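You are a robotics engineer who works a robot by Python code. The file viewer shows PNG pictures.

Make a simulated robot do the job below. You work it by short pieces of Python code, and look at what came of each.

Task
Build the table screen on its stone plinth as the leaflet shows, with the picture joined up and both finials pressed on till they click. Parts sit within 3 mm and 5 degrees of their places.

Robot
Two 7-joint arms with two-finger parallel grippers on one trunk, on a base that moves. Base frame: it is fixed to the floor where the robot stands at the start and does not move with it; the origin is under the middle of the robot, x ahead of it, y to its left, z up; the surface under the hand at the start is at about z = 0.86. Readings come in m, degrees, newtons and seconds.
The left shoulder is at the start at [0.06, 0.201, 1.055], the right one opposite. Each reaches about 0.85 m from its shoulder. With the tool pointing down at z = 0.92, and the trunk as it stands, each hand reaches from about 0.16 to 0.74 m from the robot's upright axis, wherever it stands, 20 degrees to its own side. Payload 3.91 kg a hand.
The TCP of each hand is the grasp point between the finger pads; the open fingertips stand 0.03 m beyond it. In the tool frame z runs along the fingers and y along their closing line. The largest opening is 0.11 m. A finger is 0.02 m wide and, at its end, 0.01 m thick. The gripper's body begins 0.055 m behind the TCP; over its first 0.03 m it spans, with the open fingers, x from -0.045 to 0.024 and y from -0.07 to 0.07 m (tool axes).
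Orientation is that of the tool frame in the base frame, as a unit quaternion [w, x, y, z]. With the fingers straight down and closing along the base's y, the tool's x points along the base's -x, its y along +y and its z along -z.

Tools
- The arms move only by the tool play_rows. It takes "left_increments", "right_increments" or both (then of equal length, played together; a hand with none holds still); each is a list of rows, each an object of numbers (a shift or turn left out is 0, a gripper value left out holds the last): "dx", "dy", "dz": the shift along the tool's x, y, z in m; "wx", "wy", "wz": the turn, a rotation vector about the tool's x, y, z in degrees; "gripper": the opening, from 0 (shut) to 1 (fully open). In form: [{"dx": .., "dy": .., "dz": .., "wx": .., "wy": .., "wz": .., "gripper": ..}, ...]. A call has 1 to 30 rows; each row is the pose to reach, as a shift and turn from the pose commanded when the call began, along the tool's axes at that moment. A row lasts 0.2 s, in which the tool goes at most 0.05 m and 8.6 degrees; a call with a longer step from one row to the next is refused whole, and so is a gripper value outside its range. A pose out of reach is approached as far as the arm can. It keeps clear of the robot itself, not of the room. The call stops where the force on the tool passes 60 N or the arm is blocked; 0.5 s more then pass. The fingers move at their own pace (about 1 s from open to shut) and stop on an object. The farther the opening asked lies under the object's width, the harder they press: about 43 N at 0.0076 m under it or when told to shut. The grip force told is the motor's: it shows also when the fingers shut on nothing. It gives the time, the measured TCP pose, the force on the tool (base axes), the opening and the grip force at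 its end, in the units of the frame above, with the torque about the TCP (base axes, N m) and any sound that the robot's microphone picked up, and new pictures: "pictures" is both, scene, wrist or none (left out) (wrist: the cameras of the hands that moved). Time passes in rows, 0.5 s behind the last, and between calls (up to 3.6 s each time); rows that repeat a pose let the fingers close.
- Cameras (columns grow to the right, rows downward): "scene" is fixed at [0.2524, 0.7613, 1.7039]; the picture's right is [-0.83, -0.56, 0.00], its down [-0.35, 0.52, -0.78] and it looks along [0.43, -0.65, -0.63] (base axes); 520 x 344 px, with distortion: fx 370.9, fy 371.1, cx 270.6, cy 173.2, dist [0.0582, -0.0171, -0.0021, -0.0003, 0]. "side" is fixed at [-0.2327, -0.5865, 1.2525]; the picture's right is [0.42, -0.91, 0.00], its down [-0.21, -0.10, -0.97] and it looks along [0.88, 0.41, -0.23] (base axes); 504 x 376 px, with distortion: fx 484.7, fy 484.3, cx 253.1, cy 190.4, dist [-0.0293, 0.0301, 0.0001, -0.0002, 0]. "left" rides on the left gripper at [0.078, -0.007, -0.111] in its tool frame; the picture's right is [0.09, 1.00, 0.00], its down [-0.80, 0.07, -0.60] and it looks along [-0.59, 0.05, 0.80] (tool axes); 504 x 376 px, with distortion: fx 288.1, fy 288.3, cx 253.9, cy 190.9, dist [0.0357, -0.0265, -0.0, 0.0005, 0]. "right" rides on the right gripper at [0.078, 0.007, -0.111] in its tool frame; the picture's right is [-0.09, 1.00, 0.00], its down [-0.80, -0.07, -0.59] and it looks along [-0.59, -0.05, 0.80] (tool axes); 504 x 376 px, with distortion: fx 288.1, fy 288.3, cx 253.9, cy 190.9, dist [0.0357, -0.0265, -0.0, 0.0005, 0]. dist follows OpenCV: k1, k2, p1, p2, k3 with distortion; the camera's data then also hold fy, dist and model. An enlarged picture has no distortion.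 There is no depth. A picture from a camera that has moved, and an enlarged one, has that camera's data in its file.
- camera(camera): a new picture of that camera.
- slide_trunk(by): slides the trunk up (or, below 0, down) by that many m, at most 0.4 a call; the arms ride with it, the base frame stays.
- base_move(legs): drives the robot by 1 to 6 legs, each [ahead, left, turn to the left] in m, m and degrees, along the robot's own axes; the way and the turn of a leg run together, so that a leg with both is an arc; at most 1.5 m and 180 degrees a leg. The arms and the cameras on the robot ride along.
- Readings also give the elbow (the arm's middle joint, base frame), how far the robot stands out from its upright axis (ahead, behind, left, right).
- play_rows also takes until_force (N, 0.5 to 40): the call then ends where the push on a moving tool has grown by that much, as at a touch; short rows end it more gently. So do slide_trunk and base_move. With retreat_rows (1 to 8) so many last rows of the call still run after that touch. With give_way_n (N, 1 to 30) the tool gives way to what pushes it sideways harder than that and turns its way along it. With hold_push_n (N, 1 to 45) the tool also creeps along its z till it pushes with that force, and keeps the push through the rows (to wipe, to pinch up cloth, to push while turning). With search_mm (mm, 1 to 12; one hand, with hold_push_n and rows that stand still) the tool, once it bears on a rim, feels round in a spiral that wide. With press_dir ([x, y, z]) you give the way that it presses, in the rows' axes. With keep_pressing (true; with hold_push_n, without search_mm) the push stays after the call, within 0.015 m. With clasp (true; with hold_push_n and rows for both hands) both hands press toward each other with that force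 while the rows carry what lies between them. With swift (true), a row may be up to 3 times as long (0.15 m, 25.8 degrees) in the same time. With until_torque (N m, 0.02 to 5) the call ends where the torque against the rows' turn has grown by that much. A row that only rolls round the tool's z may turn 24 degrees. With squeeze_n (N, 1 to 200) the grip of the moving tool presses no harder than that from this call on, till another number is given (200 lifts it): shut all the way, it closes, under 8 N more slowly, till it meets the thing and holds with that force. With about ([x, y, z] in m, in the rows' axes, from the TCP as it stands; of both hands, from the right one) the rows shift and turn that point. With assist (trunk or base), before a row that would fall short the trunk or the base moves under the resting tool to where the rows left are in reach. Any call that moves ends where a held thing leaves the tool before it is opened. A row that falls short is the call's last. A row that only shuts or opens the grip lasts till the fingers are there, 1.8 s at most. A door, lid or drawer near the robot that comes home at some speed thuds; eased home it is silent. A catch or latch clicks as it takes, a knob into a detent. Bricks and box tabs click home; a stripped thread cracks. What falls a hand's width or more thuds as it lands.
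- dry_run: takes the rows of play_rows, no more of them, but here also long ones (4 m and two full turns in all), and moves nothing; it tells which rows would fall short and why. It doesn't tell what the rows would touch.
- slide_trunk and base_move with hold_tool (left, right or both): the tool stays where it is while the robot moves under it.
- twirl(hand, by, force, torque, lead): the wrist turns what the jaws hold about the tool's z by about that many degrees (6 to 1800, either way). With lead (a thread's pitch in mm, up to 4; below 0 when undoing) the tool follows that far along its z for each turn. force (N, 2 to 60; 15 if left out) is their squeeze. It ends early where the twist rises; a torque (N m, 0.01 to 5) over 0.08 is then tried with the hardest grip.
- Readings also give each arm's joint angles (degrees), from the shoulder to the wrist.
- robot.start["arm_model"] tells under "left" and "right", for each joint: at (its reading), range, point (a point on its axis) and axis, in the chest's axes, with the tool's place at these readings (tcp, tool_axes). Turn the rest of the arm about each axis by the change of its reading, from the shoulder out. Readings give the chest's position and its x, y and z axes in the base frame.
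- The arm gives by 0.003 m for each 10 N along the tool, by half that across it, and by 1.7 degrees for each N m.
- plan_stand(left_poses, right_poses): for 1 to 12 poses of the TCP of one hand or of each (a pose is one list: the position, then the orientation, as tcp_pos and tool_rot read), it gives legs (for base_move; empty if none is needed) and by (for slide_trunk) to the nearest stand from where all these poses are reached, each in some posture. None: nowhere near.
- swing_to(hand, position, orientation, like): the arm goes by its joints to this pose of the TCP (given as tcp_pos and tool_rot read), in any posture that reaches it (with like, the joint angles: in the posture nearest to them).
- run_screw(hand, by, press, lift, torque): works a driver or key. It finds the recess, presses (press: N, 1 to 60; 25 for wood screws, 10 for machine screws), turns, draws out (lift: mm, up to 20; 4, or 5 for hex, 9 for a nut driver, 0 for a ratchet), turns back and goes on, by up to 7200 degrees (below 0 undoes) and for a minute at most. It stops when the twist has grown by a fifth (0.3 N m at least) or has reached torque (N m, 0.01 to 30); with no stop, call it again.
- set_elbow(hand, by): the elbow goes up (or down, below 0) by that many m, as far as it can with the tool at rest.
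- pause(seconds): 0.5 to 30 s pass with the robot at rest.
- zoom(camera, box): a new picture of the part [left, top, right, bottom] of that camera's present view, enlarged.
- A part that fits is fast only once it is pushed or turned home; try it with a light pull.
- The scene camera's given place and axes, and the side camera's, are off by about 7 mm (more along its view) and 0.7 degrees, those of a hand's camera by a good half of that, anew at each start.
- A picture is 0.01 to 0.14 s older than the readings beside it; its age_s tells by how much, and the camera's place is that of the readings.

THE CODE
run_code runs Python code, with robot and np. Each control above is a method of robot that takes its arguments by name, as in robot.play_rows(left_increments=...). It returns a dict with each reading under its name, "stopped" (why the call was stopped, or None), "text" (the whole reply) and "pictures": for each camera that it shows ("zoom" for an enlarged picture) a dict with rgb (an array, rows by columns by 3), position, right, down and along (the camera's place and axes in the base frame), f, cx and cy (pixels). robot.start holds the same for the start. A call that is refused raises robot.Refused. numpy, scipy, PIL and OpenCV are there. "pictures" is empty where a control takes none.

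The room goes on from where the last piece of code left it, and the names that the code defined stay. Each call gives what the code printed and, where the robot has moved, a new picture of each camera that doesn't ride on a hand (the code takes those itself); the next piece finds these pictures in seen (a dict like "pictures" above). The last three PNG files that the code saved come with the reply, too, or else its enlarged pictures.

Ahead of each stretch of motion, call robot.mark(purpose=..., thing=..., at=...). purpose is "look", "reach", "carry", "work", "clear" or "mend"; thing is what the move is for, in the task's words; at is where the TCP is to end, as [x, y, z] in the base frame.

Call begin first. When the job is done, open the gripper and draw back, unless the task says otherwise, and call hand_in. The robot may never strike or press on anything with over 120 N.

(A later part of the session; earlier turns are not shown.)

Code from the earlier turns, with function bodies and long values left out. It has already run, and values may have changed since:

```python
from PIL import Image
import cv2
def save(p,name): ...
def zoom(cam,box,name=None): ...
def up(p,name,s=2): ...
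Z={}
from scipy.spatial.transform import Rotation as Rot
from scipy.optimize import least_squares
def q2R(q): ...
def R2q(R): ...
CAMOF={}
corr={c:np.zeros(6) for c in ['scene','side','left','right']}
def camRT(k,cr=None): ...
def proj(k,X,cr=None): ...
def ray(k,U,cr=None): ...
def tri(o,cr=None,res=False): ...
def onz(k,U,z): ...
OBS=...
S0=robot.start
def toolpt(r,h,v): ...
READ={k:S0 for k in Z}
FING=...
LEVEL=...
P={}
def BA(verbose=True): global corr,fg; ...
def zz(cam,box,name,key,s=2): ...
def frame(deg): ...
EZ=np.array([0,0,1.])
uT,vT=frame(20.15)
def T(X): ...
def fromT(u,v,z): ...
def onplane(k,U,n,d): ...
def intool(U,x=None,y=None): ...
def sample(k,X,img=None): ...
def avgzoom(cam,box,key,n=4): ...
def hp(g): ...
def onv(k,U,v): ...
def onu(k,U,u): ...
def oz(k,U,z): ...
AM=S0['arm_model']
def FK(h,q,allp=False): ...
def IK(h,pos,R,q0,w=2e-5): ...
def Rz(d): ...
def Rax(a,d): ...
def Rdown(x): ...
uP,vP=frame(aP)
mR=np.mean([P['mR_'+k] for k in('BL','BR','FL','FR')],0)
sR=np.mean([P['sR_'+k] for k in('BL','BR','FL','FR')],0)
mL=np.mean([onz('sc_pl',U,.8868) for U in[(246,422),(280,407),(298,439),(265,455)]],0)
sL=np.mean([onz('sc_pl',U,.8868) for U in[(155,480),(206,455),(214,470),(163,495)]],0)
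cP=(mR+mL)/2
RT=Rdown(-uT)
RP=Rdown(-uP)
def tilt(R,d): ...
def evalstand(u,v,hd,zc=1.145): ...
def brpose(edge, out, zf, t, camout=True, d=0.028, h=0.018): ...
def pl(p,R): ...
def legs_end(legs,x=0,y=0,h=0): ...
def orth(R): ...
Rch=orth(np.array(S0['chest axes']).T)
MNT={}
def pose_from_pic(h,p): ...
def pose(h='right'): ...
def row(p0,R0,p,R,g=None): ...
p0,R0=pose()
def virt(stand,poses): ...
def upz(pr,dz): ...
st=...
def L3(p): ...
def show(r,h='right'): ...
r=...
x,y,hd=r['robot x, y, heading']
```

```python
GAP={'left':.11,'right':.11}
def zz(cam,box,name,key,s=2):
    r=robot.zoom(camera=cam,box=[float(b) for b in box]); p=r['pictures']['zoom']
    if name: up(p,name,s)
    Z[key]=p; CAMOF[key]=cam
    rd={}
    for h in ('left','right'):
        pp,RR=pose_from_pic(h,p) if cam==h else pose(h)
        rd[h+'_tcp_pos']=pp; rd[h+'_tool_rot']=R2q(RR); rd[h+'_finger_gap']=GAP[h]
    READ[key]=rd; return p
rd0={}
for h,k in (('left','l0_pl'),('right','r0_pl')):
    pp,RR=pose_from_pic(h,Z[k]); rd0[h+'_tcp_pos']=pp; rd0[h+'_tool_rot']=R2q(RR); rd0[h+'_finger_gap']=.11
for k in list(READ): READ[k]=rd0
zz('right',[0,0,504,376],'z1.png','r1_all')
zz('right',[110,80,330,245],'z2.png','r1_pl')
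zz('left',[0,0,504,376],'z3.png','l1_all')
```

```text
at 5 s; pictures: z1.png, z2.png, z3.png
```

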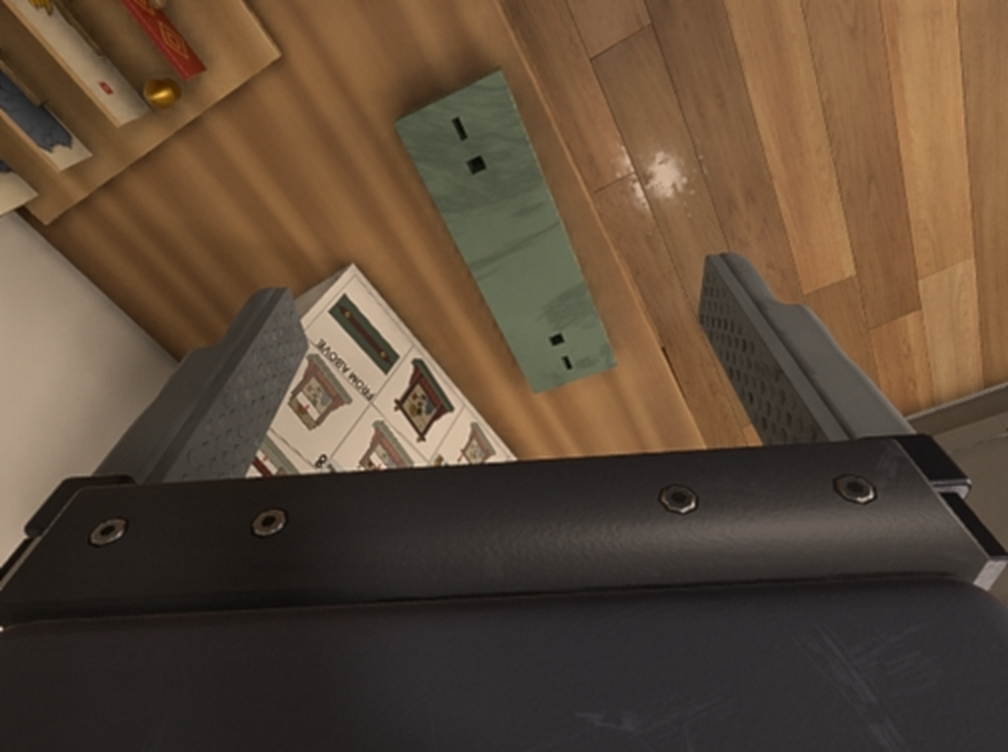

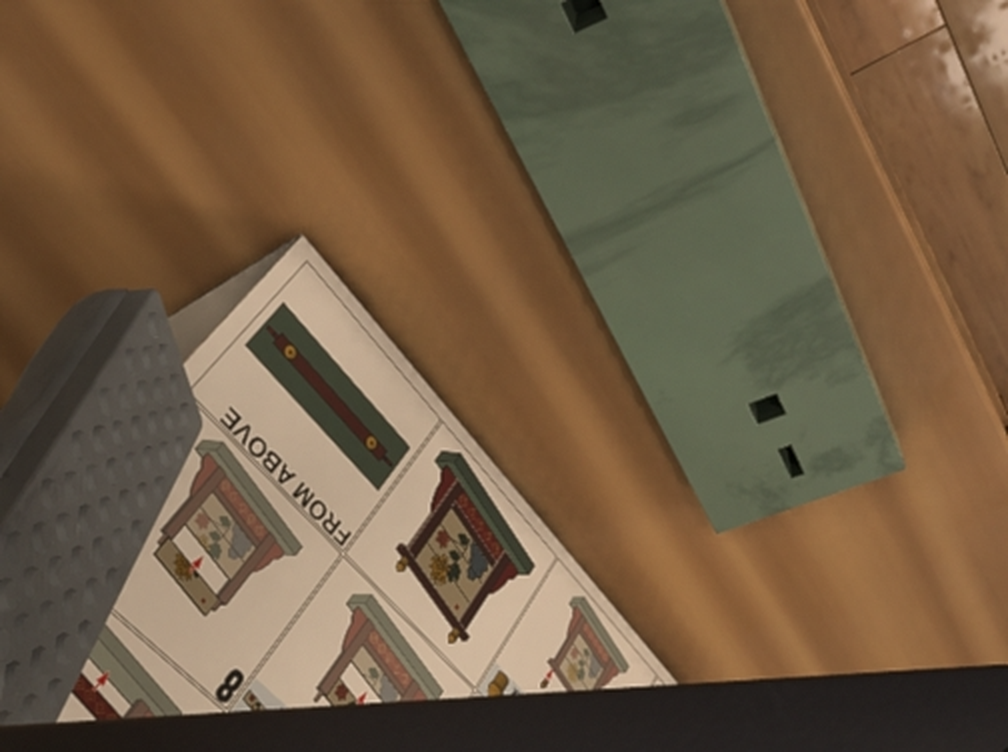

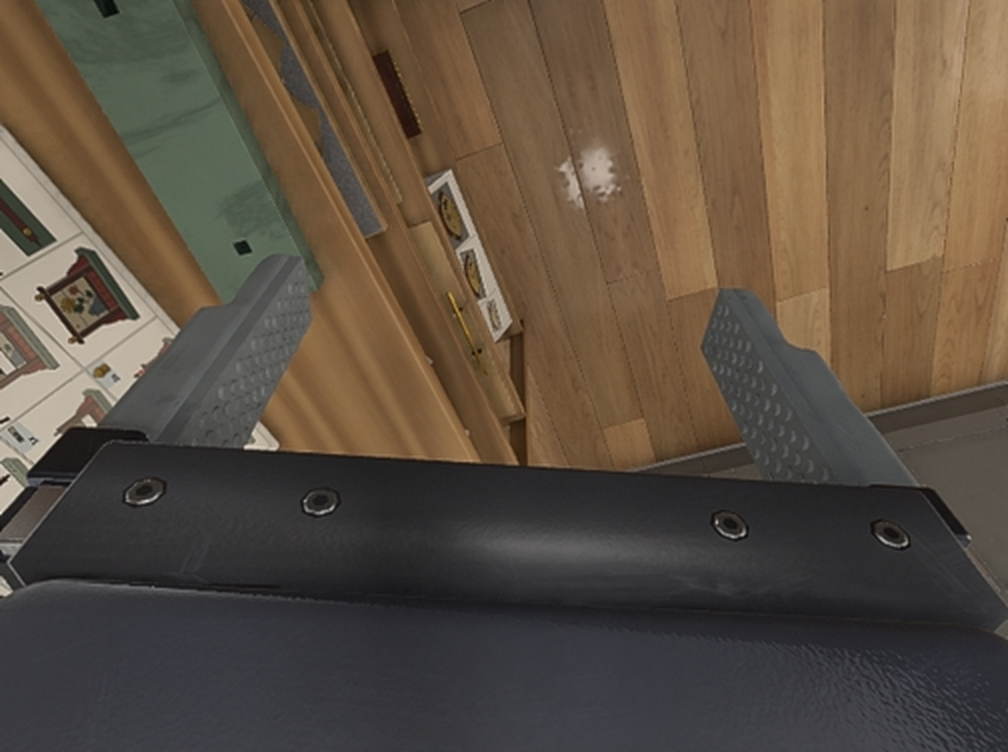

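```python
from scipy.ndimage import map_coordinates
from PIL import ImageDraw
CW={'scene':(520,344),'side':(504,376),'left':(504,376),'right':(504,376)}
def rawpx(cam,X):
    p=robot.camera(camera=cam)['pictures'][cam]; Z['_t']=p; CAMOF['_t']=cam
    R,t=camRT('_t'); del Z['_t']; Y=(np.atleast_2d(X)-t)@R
    uv,_=cv2.projectPoints(Y,np.zeros(3),np.zeros(3),np.array([[p['f'],0,p['cx']],[0,p['fy'],p['cy']],[0,0,1.]]),np.array(p['dist'],float))
    return uv.reshape(-1,2)
def look(cam,X,key,mag=6,name=None):
    c=rawpx(cam,X).mean(0); W,H=CW[cam]; w,h=W/mag/2,H/mag/2
    c=np.clip(c,[w,h],[W-w,H-h])
    return zz(cam,[c[0]-w,c[1]-h,c[0]+w,c[1]+h],name,key)
def edgefit(k,A,B,win=10,n=24,lo=.15,hi=.85,sign=0):
    # A,B in doubled pixel coords; gives points on the strongest parallel edge
    im=Z[k]['rgb'].astype(float); A=np.array(A);B=np.array(B); d=(B-A)/np.linalg.norm(B-A); nn=np.array([-d[1],d[0]])
    s=np.arange(-win,win+.01,.5); ts=np.linspace(lo,hi,n)
    Pn=(A+(B-A)*ts[:,None])[:,None,:]+s[None,:,None]*nn
    pr=np.stack([map_coordinates(im[...,c],[(Pn[...,1]-.5)/2,(Pn[...,0]-.5)/2],order=1,mode='nearest') for c in range(3)],-1)
    from scipy.ndimage import gaussian_filter1d as gf
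    g=gf(gf(pr,2,axis=1,order=1),1.5,axis=0); m=np.linalg.norm(g,axis=2) if sign==0 else sign*g.sum(2)
    j=m[:,1:-1].argmax(1)+1; i=np.arange(n); a,b,c=m[i,j-1],m[i,j],m[i,j+1]
    off=s[j]+.5*np.clip(.5*(a-c)/(a-2*b+c-1e-9),-1,1)
    ins=(Pn[:,len(s)//2,0]>4)&(Pn[:,len(s)//2,1]>4)&(Pn[:,len(s)//2,0]<2*im.shape[1]-4)&(Pn[:,len(s)//2,1]<2*im.shape[0]-4)
    return ts[ins],off[ins],nn
def fitquad(k,C,win=10,sign=0):
    U=proj(k,np.array(C))
    for it in range(2):
        L=[]
        for i in range(4):
            A,B=U[i],U[(i+1)%4]; d=B-A; nn=np.array([-d[1],d[0]]); sg=np.sign(nn@((A+B)/2-U.mean(0)))*sign
            ts,off,nn=edgefit(k,A,B,win if it==0 else 4,sign=sg); L.append((nn,nn@A+np.median(off)))
        U=np.array([np.linalg.solve(np.array([L[i-1][0],L[i][0]]),[L[i-1][1],L[i][1]]) for i in range(4)])
    return U
def overlay(k,segs=(),pts=(),name='z1.png',col=(0,255,255)):
    im=Image.fromarray(Z[k]['rgb']); im=im.resize((im.width*2,im.height*2),Image.LANCZOS); dr=ImageDraw.Draw(im)
    for a,b in segs:
        U=proj(k,np.array([a,b])); dr.line([tuple(U[0]),tuple(U[1])],fill=col,width=1)
    for U in pts: dr.ellipse([U[0]-1.5,U[1]-1.5,U[0]+1.5,U[1]+1.5],fill=(255,255,0))
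    if name: im.save(name)
    return im
def rect(c,a,b,u=None,v=None):
    u=uP if u is None else u; v=vP if v is None else v
    return [c+a/2*u+b/2*v,c-a/2*u+b/2*v,c-a/2*u-b/2*v,c+a/2*u-b/2*v]
CN=('BL','BR','FR','FL')
def HOLES(): return {'mR':rect(mR,.0123,.0146),'mL':rect(mL,.0123,.0146),'sR':rect(sR,.0188,.0067),'sL':rect(sL,.0188,.0067)}
def addholes(k,which,win=10):
    pts=[]
    for w in which:
        C=HOLES()[w]; U=fitquad(k,C,win,sign=1); print(k,w,(U-proj(k,np.array(C))).round(1).tolist())
        for n,u in zip(CN,U): OBS.setdefault(w+'_'+n,{})[k]=tuple(u)
        pts+=list(U)
    return pts
look('right',(mR+sR)/2,'r1_R',4); look('right',(mL+sL)/2,'r1_L',5); look('left',mL,'l1_L',5); look('right',P['fin1_tip']+.02*vT,'r1_tray',3)
a=overlay('r1_R',pts=addholes('r1_R',['mR','sR']),name=None); b=overlay('r1_L',pts=addholes('r1_L',['mL','sL']),name=None)
addholes('l1_L',['mL']);addholes('sc_pl',['mL','mR','sL','sR'],6);addholes('l0_pl',['mR','sR'],6);addholes('r0_pl',['mR','sR'],6)
a.save('z1.png');b.save('z2.png')
overlay('r1_tray',pts=[proj('r1_tray',P[n]) for n in ('fin1_tip','ap_tFL','p3_tFL','p3_seal','p1_tFL','tray_FL')],name='z3.png')
```

```text
r1_R mR [[7.0, 2.0], [6.4, 0.7], [-9.2, 7.9], [-8.7, 9.1]]
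r1_R sR [[4.9, 2.4], [4.9, 2.4], [-3.1, 6.2], [-3.1, 6.2]]
r1_L mL [[-7.4, 9.8], [-7.8, 9.0], [-8.1, 9.1], [-7.7, 10.0]]
r1_L sL [[0.7, 5.3], [0.7, 5.3], [-8.5, 8.6], [-8.5, 8.5]]
l1_L mL [[-6.4, 4.9], [-7.5, 3.0], [-8.4, 3.3], [-7.4, 5.1]]
sc_pl mL [[-0.9, 1.9], [0.2, 1.3], [-0.0, 0.8], [-1.2, 1.4]]
sc_pl mR [[-0.6, 0.8], [0.4, 0.3], [0.0, -0.1], [-0.9, 0.3]]
sc_pl sL [[-0.4, -0.2], [-0.3, -0.3], [0.1, 0.3], [-0.1, 0.3]]
sc_pl sR [[-0.5, 0.7], [0.2, 0.4], [-0.1, 0.0], [-0.8, 0.4]]
l0_pl mR [[-0.2, -0.7], [-1.3, -1.3], [-1.6, -0.9], [-0.5, -0.3]]
l0_pl sR [[-0.4, -0.7], [-0.7, -0.8], [-0.9, -0.6], [-0.6, -0.4]]
r0_pl mR [[0.5, -0.5], [-0.6, -1.0], [-0.8, -0.8], [0.3, -0.4]]
r0_pl sR [[-0.5, -0.4], [0.1, -0.2], [0.2, -0.3], [-0.3, -0.5]]
at 5 s; pictures: z1.png, z2.png, z3.png
```

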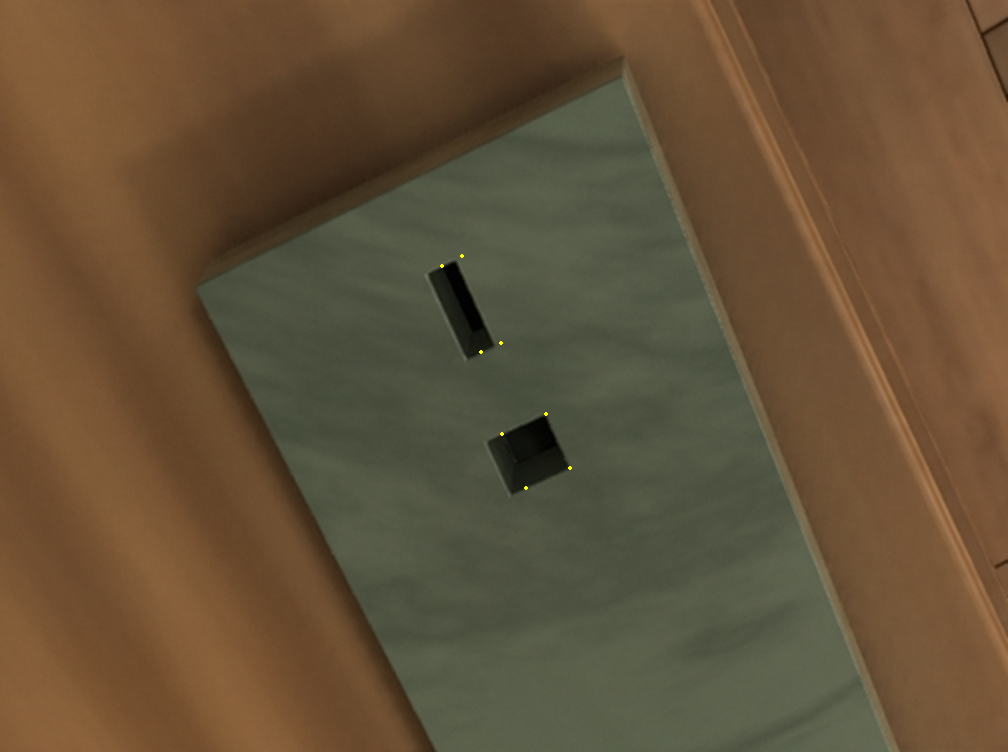

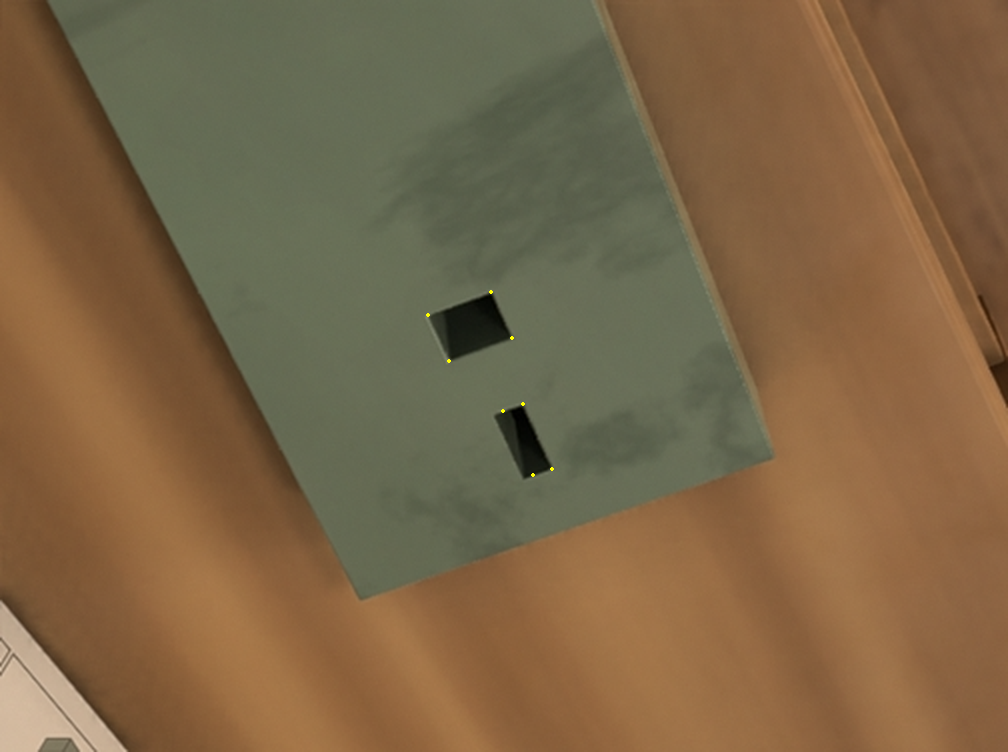

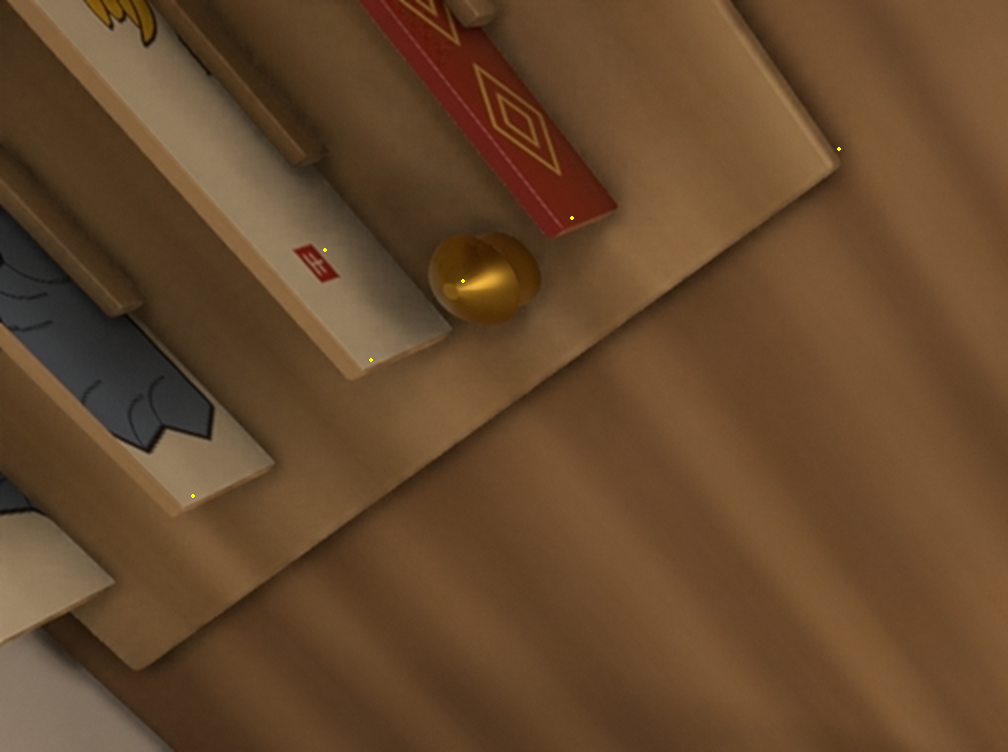

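```python
def fitquad(k,C,win=10,sign=0,sh=(0,0)):
    U=proj(k,np.array(C))+np.array(sh)
    for it in range(2):
        L=[]
        for i in range(4):
            A,B=U[i],U[(i+1)%4]; d=B-A; nn=np.array([-d[1],d[0]]); sg=np.sign(nn@((A+B)/2-U.mean(0)))*sign
            ts,off,nn=edgefit(k,A,B,win if it==0 else 3,sign=sg); L.append((nn,nn@A+np.median(off)))
        U=np.array([np.linalg.solve(np.array([L[i-1][0],L[i][0]]),[L[i-1][1],L[i][1]]) for i in range(4)])
    return U
def addholes(k,which,win=10,sh=(0,0)):
    pts=[]
    for w in which:
        C=HOLES()[w]; U=fitquad(k,C,win,sign=1,sh=sh); print(k,w,(U-proj(k,np.array(C))).round(1).tolist())
        for n,u in zip(CN,U): OBS.setdefault(w+'_'+n,{})[k]=tuple(u)
        pts+=list(U)
    return pts
def add(k,**kw):
    for n,U in kw.items(): OBS.setdefault(n,{})[k]=U
add('r1_R',mR_BL=(511,496),mR_BR=(485,441),mR_FR=(546,414),mR_FL=(570,468),sR_BL=(466,361),sR_BR=(426,273),sR_FR=(457,260),sR_FL=(495,347),pl_tBR=(197,288),pl_tFR=(622,77))
add('r1_L',sL_BL=(524,479),sL_BR=(494,415),sL_FR=(523,404),sL_FL=(552,469),pl_tBL=(360,600),pl_tFL=(772,458))
add('sc_pl',pl_tFL=(179,625))
add('r1_tray',fin1_tip=(452,292),ap_tFL=(563,231),p3_tFL=(363,372),p3_seal=(316,263),p1_tFL=(186,508),ap_bFL=(618,208),tray_FL=(834,165))
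STN={}   # picture -> station
def station(k): return k.split('_')[0] if CAMOF[k] in('left','right') else None
SC={}
def camRT(k,cr=None):
    cr=cr or corr
    p=Z[k]
    if 'R' not in p: p['R']=orth(np.stack([p['right'],p['down'],p['along']],1))
    R=p['R']; c=cr[CAMOF[k]]+cr.get(station(k),0)
    return R@Rot.from_rotvec(c[3:]).as_matrix(), np.array(p['position'])+R@c[:3]
def BA(stn=None,verbose=True,sp=.0007,sr=.1):
    global corr,fg
    names=[n for n in OBS if len(OBS[n])>1]
    keys=sorted({k for n in names for k in OBS[n]}|{f[0] for f in FING})
    cams=['scene','side','left','right']+(sorted({station(k) for k in keys if station(k)}) if stn else [])
    x0=np.concatenate([corr.get(c,np.zeros(6)) for c in cams]+[np.zeros(3)]+[tri(OBS[n]) for n in names])
    nc=len(cams)*6
    ob=[(i,keys.index(k),U,n) for i,n in enumerate(names) for k,U in OBS[n].items()]
    pi=np.array([o[0] for o in ob]); ki=np.array([o[1] for o in ob])
    def nrm(k,U): p=Z[k];u=(np.array(U)-.5)/2; return [(u[0]-p['cx'])/p['f'],(u[1]-p['cy'])/p['f']]
    un=np.array([nrm(keys[o[1]],o[2]) for o in ob])
    fk=np.array([keys.index(f[0]) for f in FING]); fu=np.array([nrm(f[0],f[4]) for f in FING])
    fR=np.array([q2R(READ[f[0]][f[1]+'_tool_rot']) for f in FING]); fp=np.array([READ[f[0]][f[1]+'_tcp_pos'] for f in FING])
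    fs=np.array([[f[2],f[3],1] for f in FING]); f0=np.array([[.01,READ[f[0]][f[1]+'_finger_gap']/2,.03] for f in FING])
    own=np.array([CAMOF[f[0]]==f[1] for f in FING]); fw=np.where(own,.0004,.001)
    lv=[[names.index(n) for n in g if n in names] for g in LEVEL]
    def f(x,detail=False):
        cr={c:x[6*i:6*i+6] for i,c in enumerate(cams)}; fg=x[nc:nc+3]; X=x[nc+3:].reshape(-1,3)
        RT_=[camRT(k,cr) for k in keys]; Rs=np.array([a for a,b in RT_]); ts=np.array([b for a,b in RT_])
        Y=np.einsum('ni,nij->nj',X[pi]-ts[ki],Rs[ki]); e=Y[:,:2]-un*Y[:,2:]
        c4={c:cr[c] for c in cams[:4]}; RF={k:camRT(k,c4) for k in {f[0] for f in FING}}
        Xf=fp+np.einsum('nij,nj->ni',fR,fs*(f0+fg))
        Y=np.array([(Xf[i]-RF[g[0]][1])@RF[g[0]][0] for i,g in enumerate(FING)]); ef=Y[:,:2]-fu*Y[:,2:]
        if detail: return [(o[3],keys[o[1]],d*1000) for o,d in zip(ob,e)]+[(g[1:4],g[0],d*1000) for g,d in zip(FING,ef)]
        r=[e.ravel()/.0004,(ef/fw[:,None]).ravel(),fg/.0007]
        for g in lv: r.append((X[g,2]-X[g,2].mean())/.0003)
        for c in cams:
            if c in cams[:4]:
                s=1 if c in('scene','side') else .55
                r+=[cr[c][:3]/(np.array([.005,.005,.008])*s),cr[c][3:]/np.radians(.5*s)]
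            else: r+=[cr[c][:3]/sp,cr[c][3:]/np.radians(sr)]
        return np.concatenate(r)
    s=least_squares(f,x0,loss='soft_l1',f_scale=2,x_scale=0.001,max_nfev=30)
    x=s.x; corr={c:x[6*i:6*i+6] for i,c in enumerate(cams)}; fg=x[nc:nc+3]; P.update(dict(zip(names,x[nc+3:].reshape(-1,3))))
    if verbose:
        for c in cams: print(c,(corr[c][:3]*1000).round(2),np.degrees(corr[c][3:]).round(3))
        print('fg',fg*1000,'cost',s.cost)
        for n,k,d in f(s.x,True):
            if np.abs(d).max()>0.9: print('  res',n,k,d)
BA()
for n in ('mR_BL','mL_BL','postA_tip','postB_tip','ap_tFL'): print(n,T(P[n]))
BA(True)
for n in ('mR_BL','mL_BL','postA_tip','postB_tip','ap_tFL'): print(n,T(P[n]))
```

```text
scene [ 1.55 -1.3  -9.35] [0.165 0.209 0.471]
side [-1.76  0.04 -1.94] [-0.325  0.097  0.192]
left [ 0.07 -0.22 -1.07] [-0.371 -0.323  0.182]
right [ 2.11  0.16 -0.85] [-0.301  0.362 -0.207]
fg [-0.4065  1.0536  0.092 ] cost 73.10867583630441
  res tray_FL r0_tray [1.4719 0.5678]
  res fin1_tip l0_tray [-0.9372 -0.31  ]
  res hb1_tFL r0_tray [-0.511   0.9665]
  res hb1_tFR sd_br [-0.0855  1.0579]
  res ('right', 1, 1) sd_fing [1.5674 0.3046]
  res ('right', 1, -1) sd_fing [-1.4413 -0.2575]
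mR_BL [0.3281 0.4754 0.8869]
mL_BL [0.5281 0.4941 0.8869]
postA_tip [-0.1047  0.8244  1.1216]
postB_tip [-0.1851  0.8242  1.1216]
ap_tFL [0.15   0.6284 0.9028]
scene [ 3.09 -1.04 -4.42] [0.108 0.258 0.335]
side [-1.34 -1.46  1.35] [-0.439 -0.035  0.269]
left [-0.07  0.57 -0.47] [-0.053 -0.271  0.126]
right [ 1.65  0.63 -0.14] [-0.118  0.485 -0.192]
l0 [ 0.19  0.11 -0.17] [-0.02  -0.023  0.038]
l1 [ 0.02 -0.07 -0.01] [0.015 0.001 0.007]
r0 [ 0.11 -0.06 -0.08] [-0.053  0.012 -0.127]
r1 [ 0.01 -0.35  0.29] [0.061 0.041 0.074]
fg [-0.4376  0.8662  0.12  ] cost 63.18864072011558
  res tray_FL r0_tray [1.6145 0.3357]
  res fin1_tip l0_tray [-1.0024 -0.2324]
  res ap_bFR r0_tray [-0.4403 -1.0505]
  res hb1_tFR sd_br [-0.0645  0.9712]
  res ('right', 1, 1) sd_fing [1.9387 0.3796]
  res ('right', 1, -1) sd_fing [-0.9938 -0.2425]
mR_BL [0.3268 0.473  0.8879]
mL_BL [0.5257 0.4914 0.8879]
postA_tip [-0.1035  0.8216  1.1206]
postB_tip [-0.1836  0.8214  1.1207]
ap_tFL [0.1497 0.6255 0.9034]
at 5 s; pictures: none, as the robot has not moved
```

```python
from scipy.spatial.transform import Slerp
def slerp(Ra,Rb,t): return Ra@Rot.from_rotvec(t*Rot.from_matrix(Ra.T@Rb).as_rotvec()).as_matrix()
def ang(Ra,Rb): return np.degrees(np.linalg.norm(Rot.from_matrix(Ra.T@Rb).as_rotvec()))
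def dense(W,blend):
    # W: list of (p,R); corners rounded
    def lerp(a,b,t): return (a[0]+(b[0]-a[0])*t,slerp(a[1],b[1],t))
    out=[W[0]]; cur=W[0]
    bl=blend if hasattr(blend,'__len__') else [blend]*(len(W)-2)
    for i in range(1,len(W)):
        if i<len(W)-1:
            la=np.linalg.norm(W[i][0]-W[i-1][0])+1e-9; lb=np.linalg.norm(W[i+1][0]-W[i][0])+1e-9
            A=lerp(W[i],W[i-1],min(.5,bl[i-1]/la)); B=lerp(W[i],W[i+1],min(.5,bl[i-1]/lb))
            out+=[lerp(cur,A,t) for t in np.linspace(0,1,30)[1:]]
            out+=[lerp(lerp(A,W[i],t),lerp(W[i],B,t),t) for t in np.linspace(0,1,20)[1:]]; cur=B
        else: out+=[lerp(cur,W[i],t) for t in np.linspace(0,1,30)[1:]]
    return out
def traj(W,step=.04,astep=7.5,blend=.03,n=None,ramp=(2,3)):
    D=dense(W,blend)
    s=np.concatenate([[0],np.cumsum([max(np.linalg.norm(b[0]-a[0])/step,ang(a[1],b[1])/astep)+1e-9 for a,b in zip(D[:-1],D[1:])])])
    def prof(n): i=np.arange(n); return np.minimum(1,np.minimum((i+1)/(ramp[0]+1),(n-i)/(ramp[1]+1)))
    if n is None:
        n=1
        while prof(n).sum()<s[-1]: n+=1
    c=np.cumsum(prof(n)); c=c/c[-1]*s[-1]; out=[]
    for x in c:
        j=min(max(np.searchsorted(s,x),1),len(s)-1); t=(x-s[j-1])/(s[j]-s[j-1])
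        out.append((D[j-1][0]+(D[j][0]-D[j-1][0])*t,slerp(D[j-1][1],D[j][1],t)))
    return out
def mkrows(W,h='right',g=None,gat=0,start=None,**kw):
    p0,R0=start or pose(h); tr=traj([(p0,R0)]+list(W),**kw)
    return [row(p0,R0,p,R,(g/.11 if g is not None and i>=gat else None)) for i,(p,R) in enumerate(tr)],tr
def play(rows,**kw):
    r=robot.play_rows(right_increments=rows,**kw); GAP['right']=r['right_finger_gap']; show(r)
    global LAST; LAST=r; return r
def err(p,R,h='right'):
    a,b=pose(h); print('pose',T(a),'err mm',(T(a-p)*1000).round(2),'deg',T(np.degrees(Rot.from_matrix(b@R.T).as_rotvec())).round(2))
def go(W,g=None,gat=0,dry=False,opts={},**kw):
    rows,tr=mkrows(W,g=g,gat=gat,**kw)
    if dry: print(len(rows),'rows',robot.dry_run(right_increments=(rows[::-1][::(len(rows)+29)//30])[::-1])['text']); return
    r=play(rows[:30],**opts); i=30
    while i<len(rows) and not r['stopped']:
        p0,R0=tr[i-1]; r=play([row(p0,R0,p,R,rw.get('gripper')) for (p,R),rw in zip(tr[i:i+30],rows[i:i+30])],**opts); i+=30
    err(*W[-1]); return r
a=np.radians(39); zl=vT*np.cos(a)-EZ*np.sin(a); xl=-vT*np.sin(a)-EZ*np.cos(a)
RL=np.stack([xl,np.cross(zl,xl),zl],1); pL=fromT(.43,.085,1.14)-RL@MNT['left'][1]
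preA=(fromT(-.104,.819,1.165),RT)
rr,tr=mkrows([(fromT(-.06,.74,1.2),RT),preA],g=.044,blend=.06); n=len(rr); print(n)
rl,tl=mkrows([(pL,RL)],'left'); print(len(rl))
n=max(n,len(rl)); rr,tr=mkrows([(fromT(-.06,.74,1.2),RT),preA],g=.044,blend=.06,n=n); rl,tl=mkrows([(pL,RL)],'left',n=n)
print(robot.dry_run(left_increments=rl,right_increments=rr)['text'])
CH=np.array(r['chest position']);RC=orth(np.array(r['chest axes']).T)
q=np.array(r['left_joint angles'])
for p,R in tl[::3]+tl[-1:]:
    q,e=IK('left',RC.T@(p-CH),RC.T@R,q); pts=FK('left',q,True)[2]; print(q.round(),round(e,4),T(CH+RC@pts[3]),T(CH+RC@pts[5]))
```

```text
17
14
every row is in reach
[-40.  19.   2.  78. -16.  95.  41.] 0.0 [ 0.3429 -0.0933  1.4641] [0.4656 0.1918 1.4966]
[-40.  14.   2.  91. -16.  78.  31.] 0.0 [ 0.3297 -0.1253  1.4659] [0.4445 0.1649 1.4626]
[-38.   8.   2. 104. -15.  59.  19.] 0.0 [ 0.318  -0.1547  1.4642] [0.4291 0.1331 1.4174]
[-34.   5.   2. 116. -10.  40.   0.] 0.0 [ 0.3115 -0.1723  1.4616] [0.4233 0.1028 1.3658]
[-23.   6.   7. 125.  11.  23. -36.] 0.0 [ 0.3179 -0.1733  1.46  ] [0.4271 0.0771 1.3092]
[ -2.  10.  24. 131.  46.  16. -86.] 0.0 [ 0.3471 -0.1702  1.453 ] [0.4356 0.0624 1.2648]
[  1.  11.  26. 131.  50.  16. -92.] 0.0 [ 0.3523 -0.1703  1.4513] [0.4369 0.061  1.2598]
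at 5 s; pictures: scene, side
```

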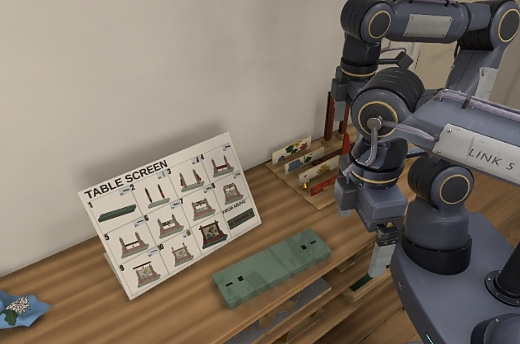

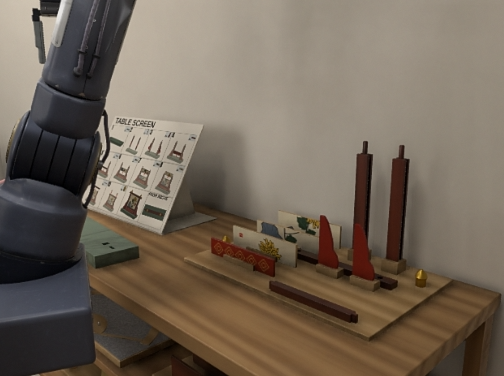

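```python
robot.mark(purpose='reach',thing='post',at=L3(fromT(-.104,.821,1.075)))
r=robot.play_rows(left_increments=rl,right_increments=rr); GAP['right']=r['right_finger_gap']; show(r); show(r,'left'); err(*preA); err(pL,RL,'left')
print(r['trunk travel left (down, up)'])
zz('right',[0,0,504,376],'z1.png','r2_all'); zz('left',[0,0,504,376],'z2.png','l2_all')
look('side',P['postA_tip']+.02*EZ,'sd_a',3,'z3.png')
```

```text
t 9.6 stopped None | T [-0.1065  0.8175  1.1665] F [ 0.1 -0.1  0.5] M [0.01 0.03 0.01] gap 0.0444 grip 0.1 q [64.1, 35.9, -55.2, 36.9, 35.1, 96.5, -121.0]
    left joints allow a turn about the tool's z of [200.0, -280.0]
    right joints allow a turn about the tool's z of [300.0, -50.0]
t 9.6 stopped None | T [0.4346 0.22   1.1313] F [ 0.6  0.7 -0.3] M [ 0.02 -0.01 -0.01] gap 0.11 grip 0.2 q [-1.6, 9.8, 23.4, 131.7, 51.9, 15.8, -93.0]
    left joints allow a turn about the tool's z of [200.0, -280.0]
    right joints allow a turn about the tool's z of [300.0, -50.0]
pose [-0.107   0.8178  1.1675] err mm [-3.   -1.2   2.46] deg [-0.2  -0.12 -0.05]
pose [0.4347 0.2209 1.1311] err mm [-2.32  0.51  0.35] deg [0.15 0.03 0.32]
[-0.584, 0.006]
at 10 s; pictures: scene, side, z1.png, z2.png, z3.png
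```

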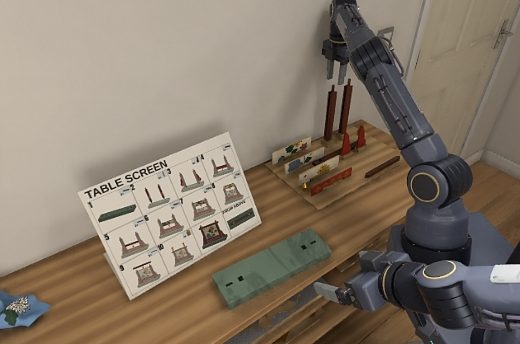

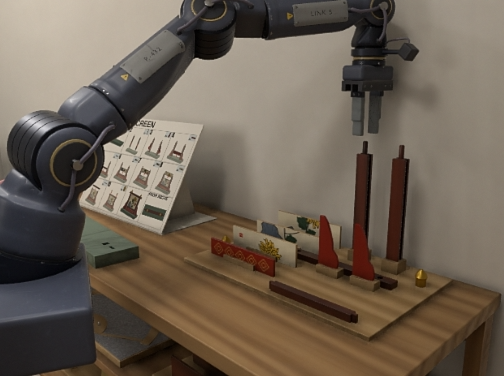

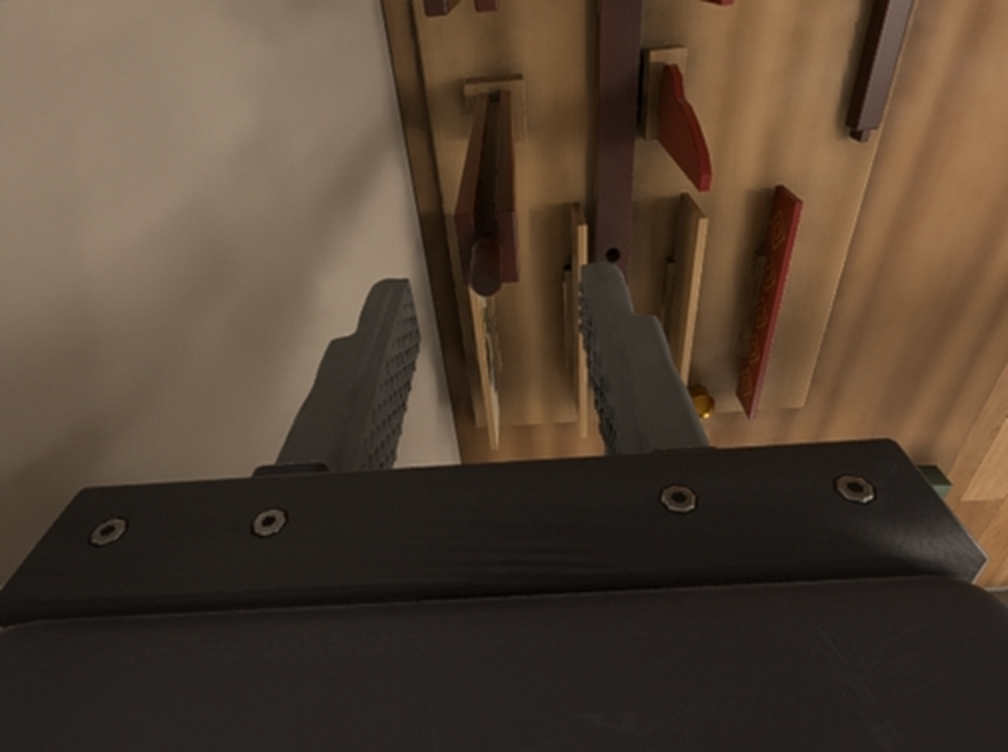

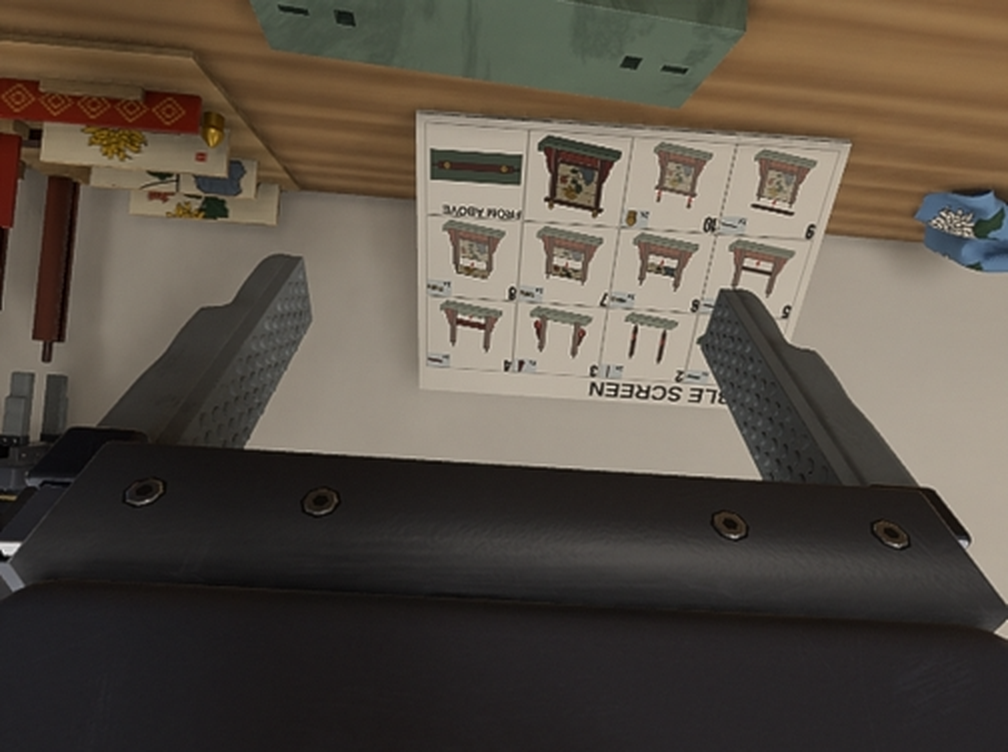

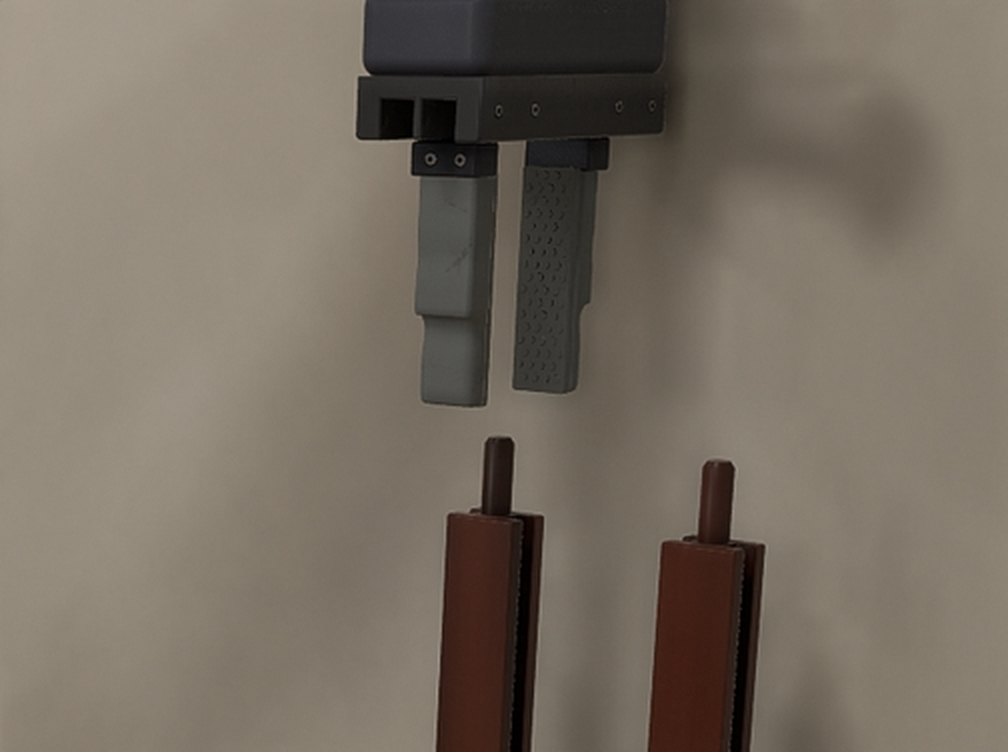

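```python
def tp(pr,v): return pr[0]+pr[1]@np.array(v)
def fingpts(pr,gap): return [tp(pr,[sx*(.01+fg[0]),sy*(gap/2+fg[1]),.03+fg[2]]) for sx in(1,-1) for sy in (1,-1)]
PR=pose()
X=P['postA_tip']+.0*EZ
look('side',X+.02*EZ,'sd_a',6); look('scene',X+.02*EZ,'sc_a',6); look('right',X+.01*EZ-.01*uT,'r2_a',3.5)
pp=fingpts(PR,GAP['right'])+[P[n] for n in('postA_tip','postA_FL','postA_FR')]
for k,n in (('sd_a','z1.png'),('sc_a','z2.png'),('r2_a','z3.png')): overlay(k,pts=proj(k,np.array(pp)),name=n); print(proj(k,np.array(pp)).round(0).tolist())
```

```text
[[482.0, 419.0], [634.0, 393.0], [382.0, 409.0], [535.0, 384.0], [498.0, 497.0], [395.0, 650.0], [523.0, 667.0]]
[[617.0, 376.0], [506.0, 321.0], [569.0, 394.0], [458.0, 338.0], [514.0, 409.0], [498.0, 513.0], [559.0, 490.0]]
[[847.0, 351.0], [246.0, 397.0], [848.0, 567.0], [288.0, 607.0], [520.0, 430.0], [638.0, 412.0], [621.0, 171.0]]
at 10 s; pictures: z1.png, z2.png, z3.png
```

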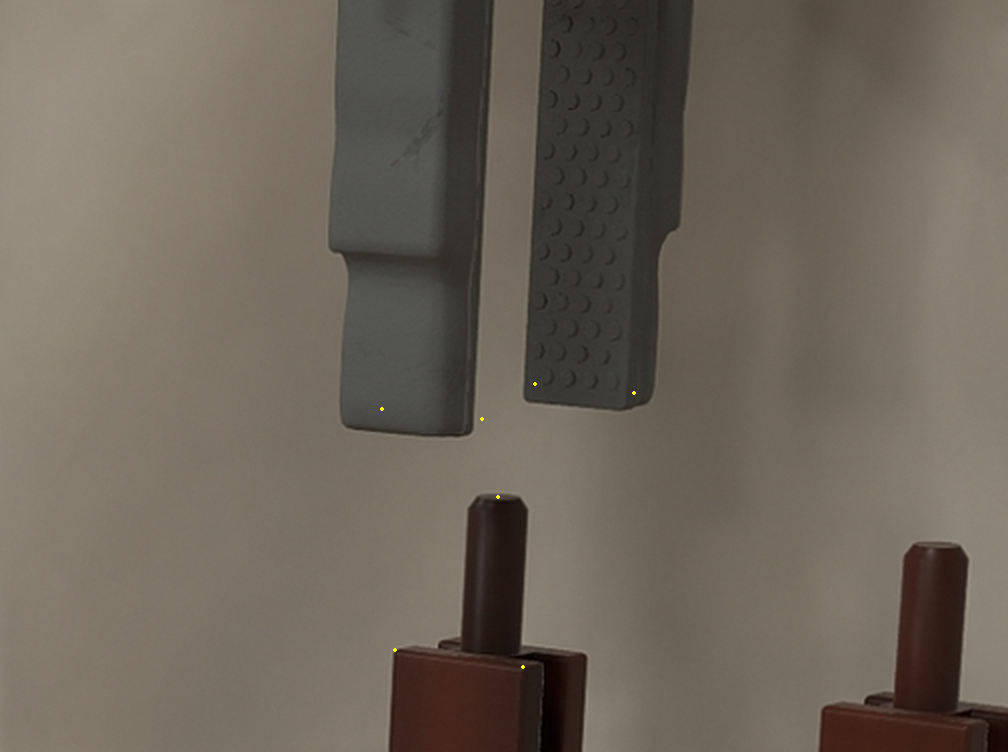

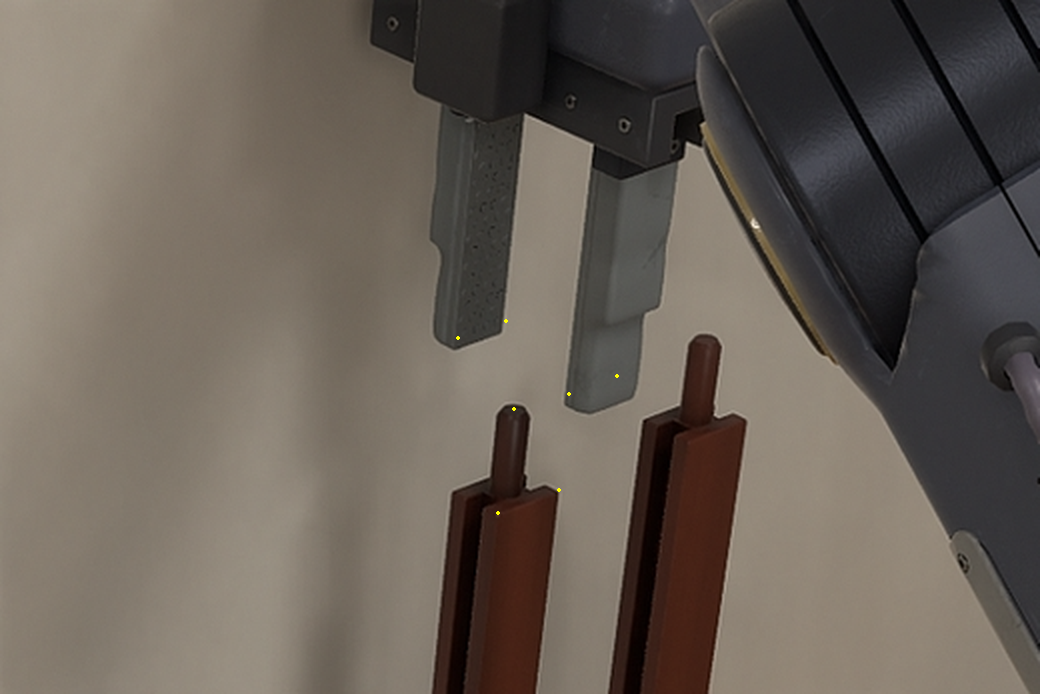

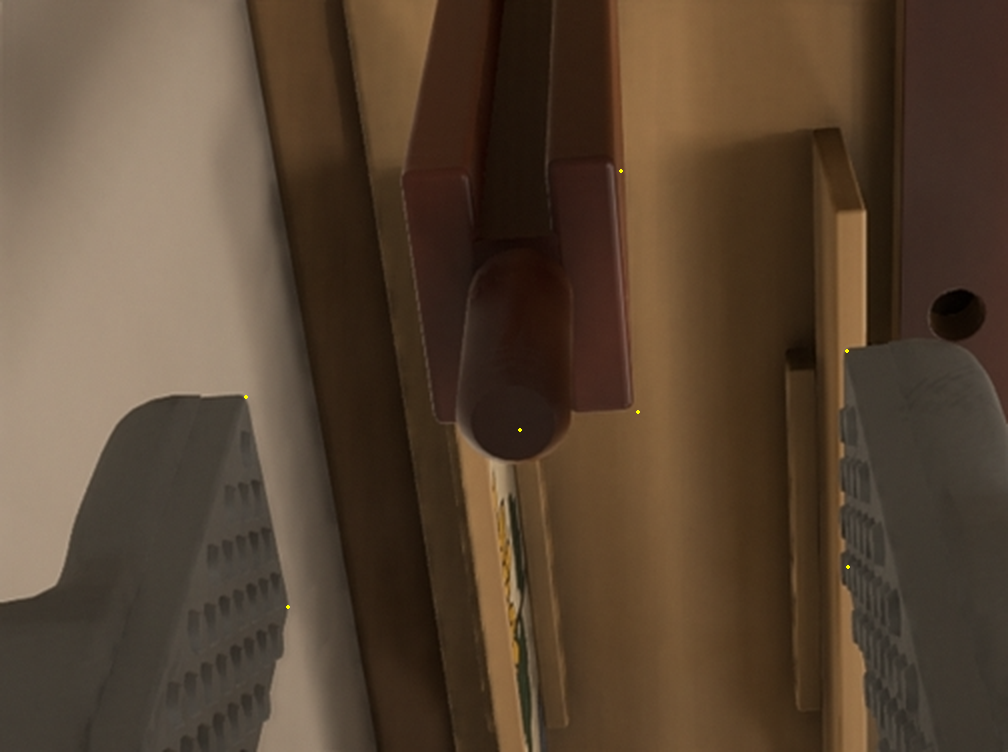

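```python
zz('right',[270,0,470,150],'z1.png','r2_b'); zz('right',[225,100,425,250],'z2.png','r2_c'); zz('side',[320,0,440,90],'z3.png','sd_cam')
```

```text
at 10 s; pictures: z1.png, z2.png, z3.png
```

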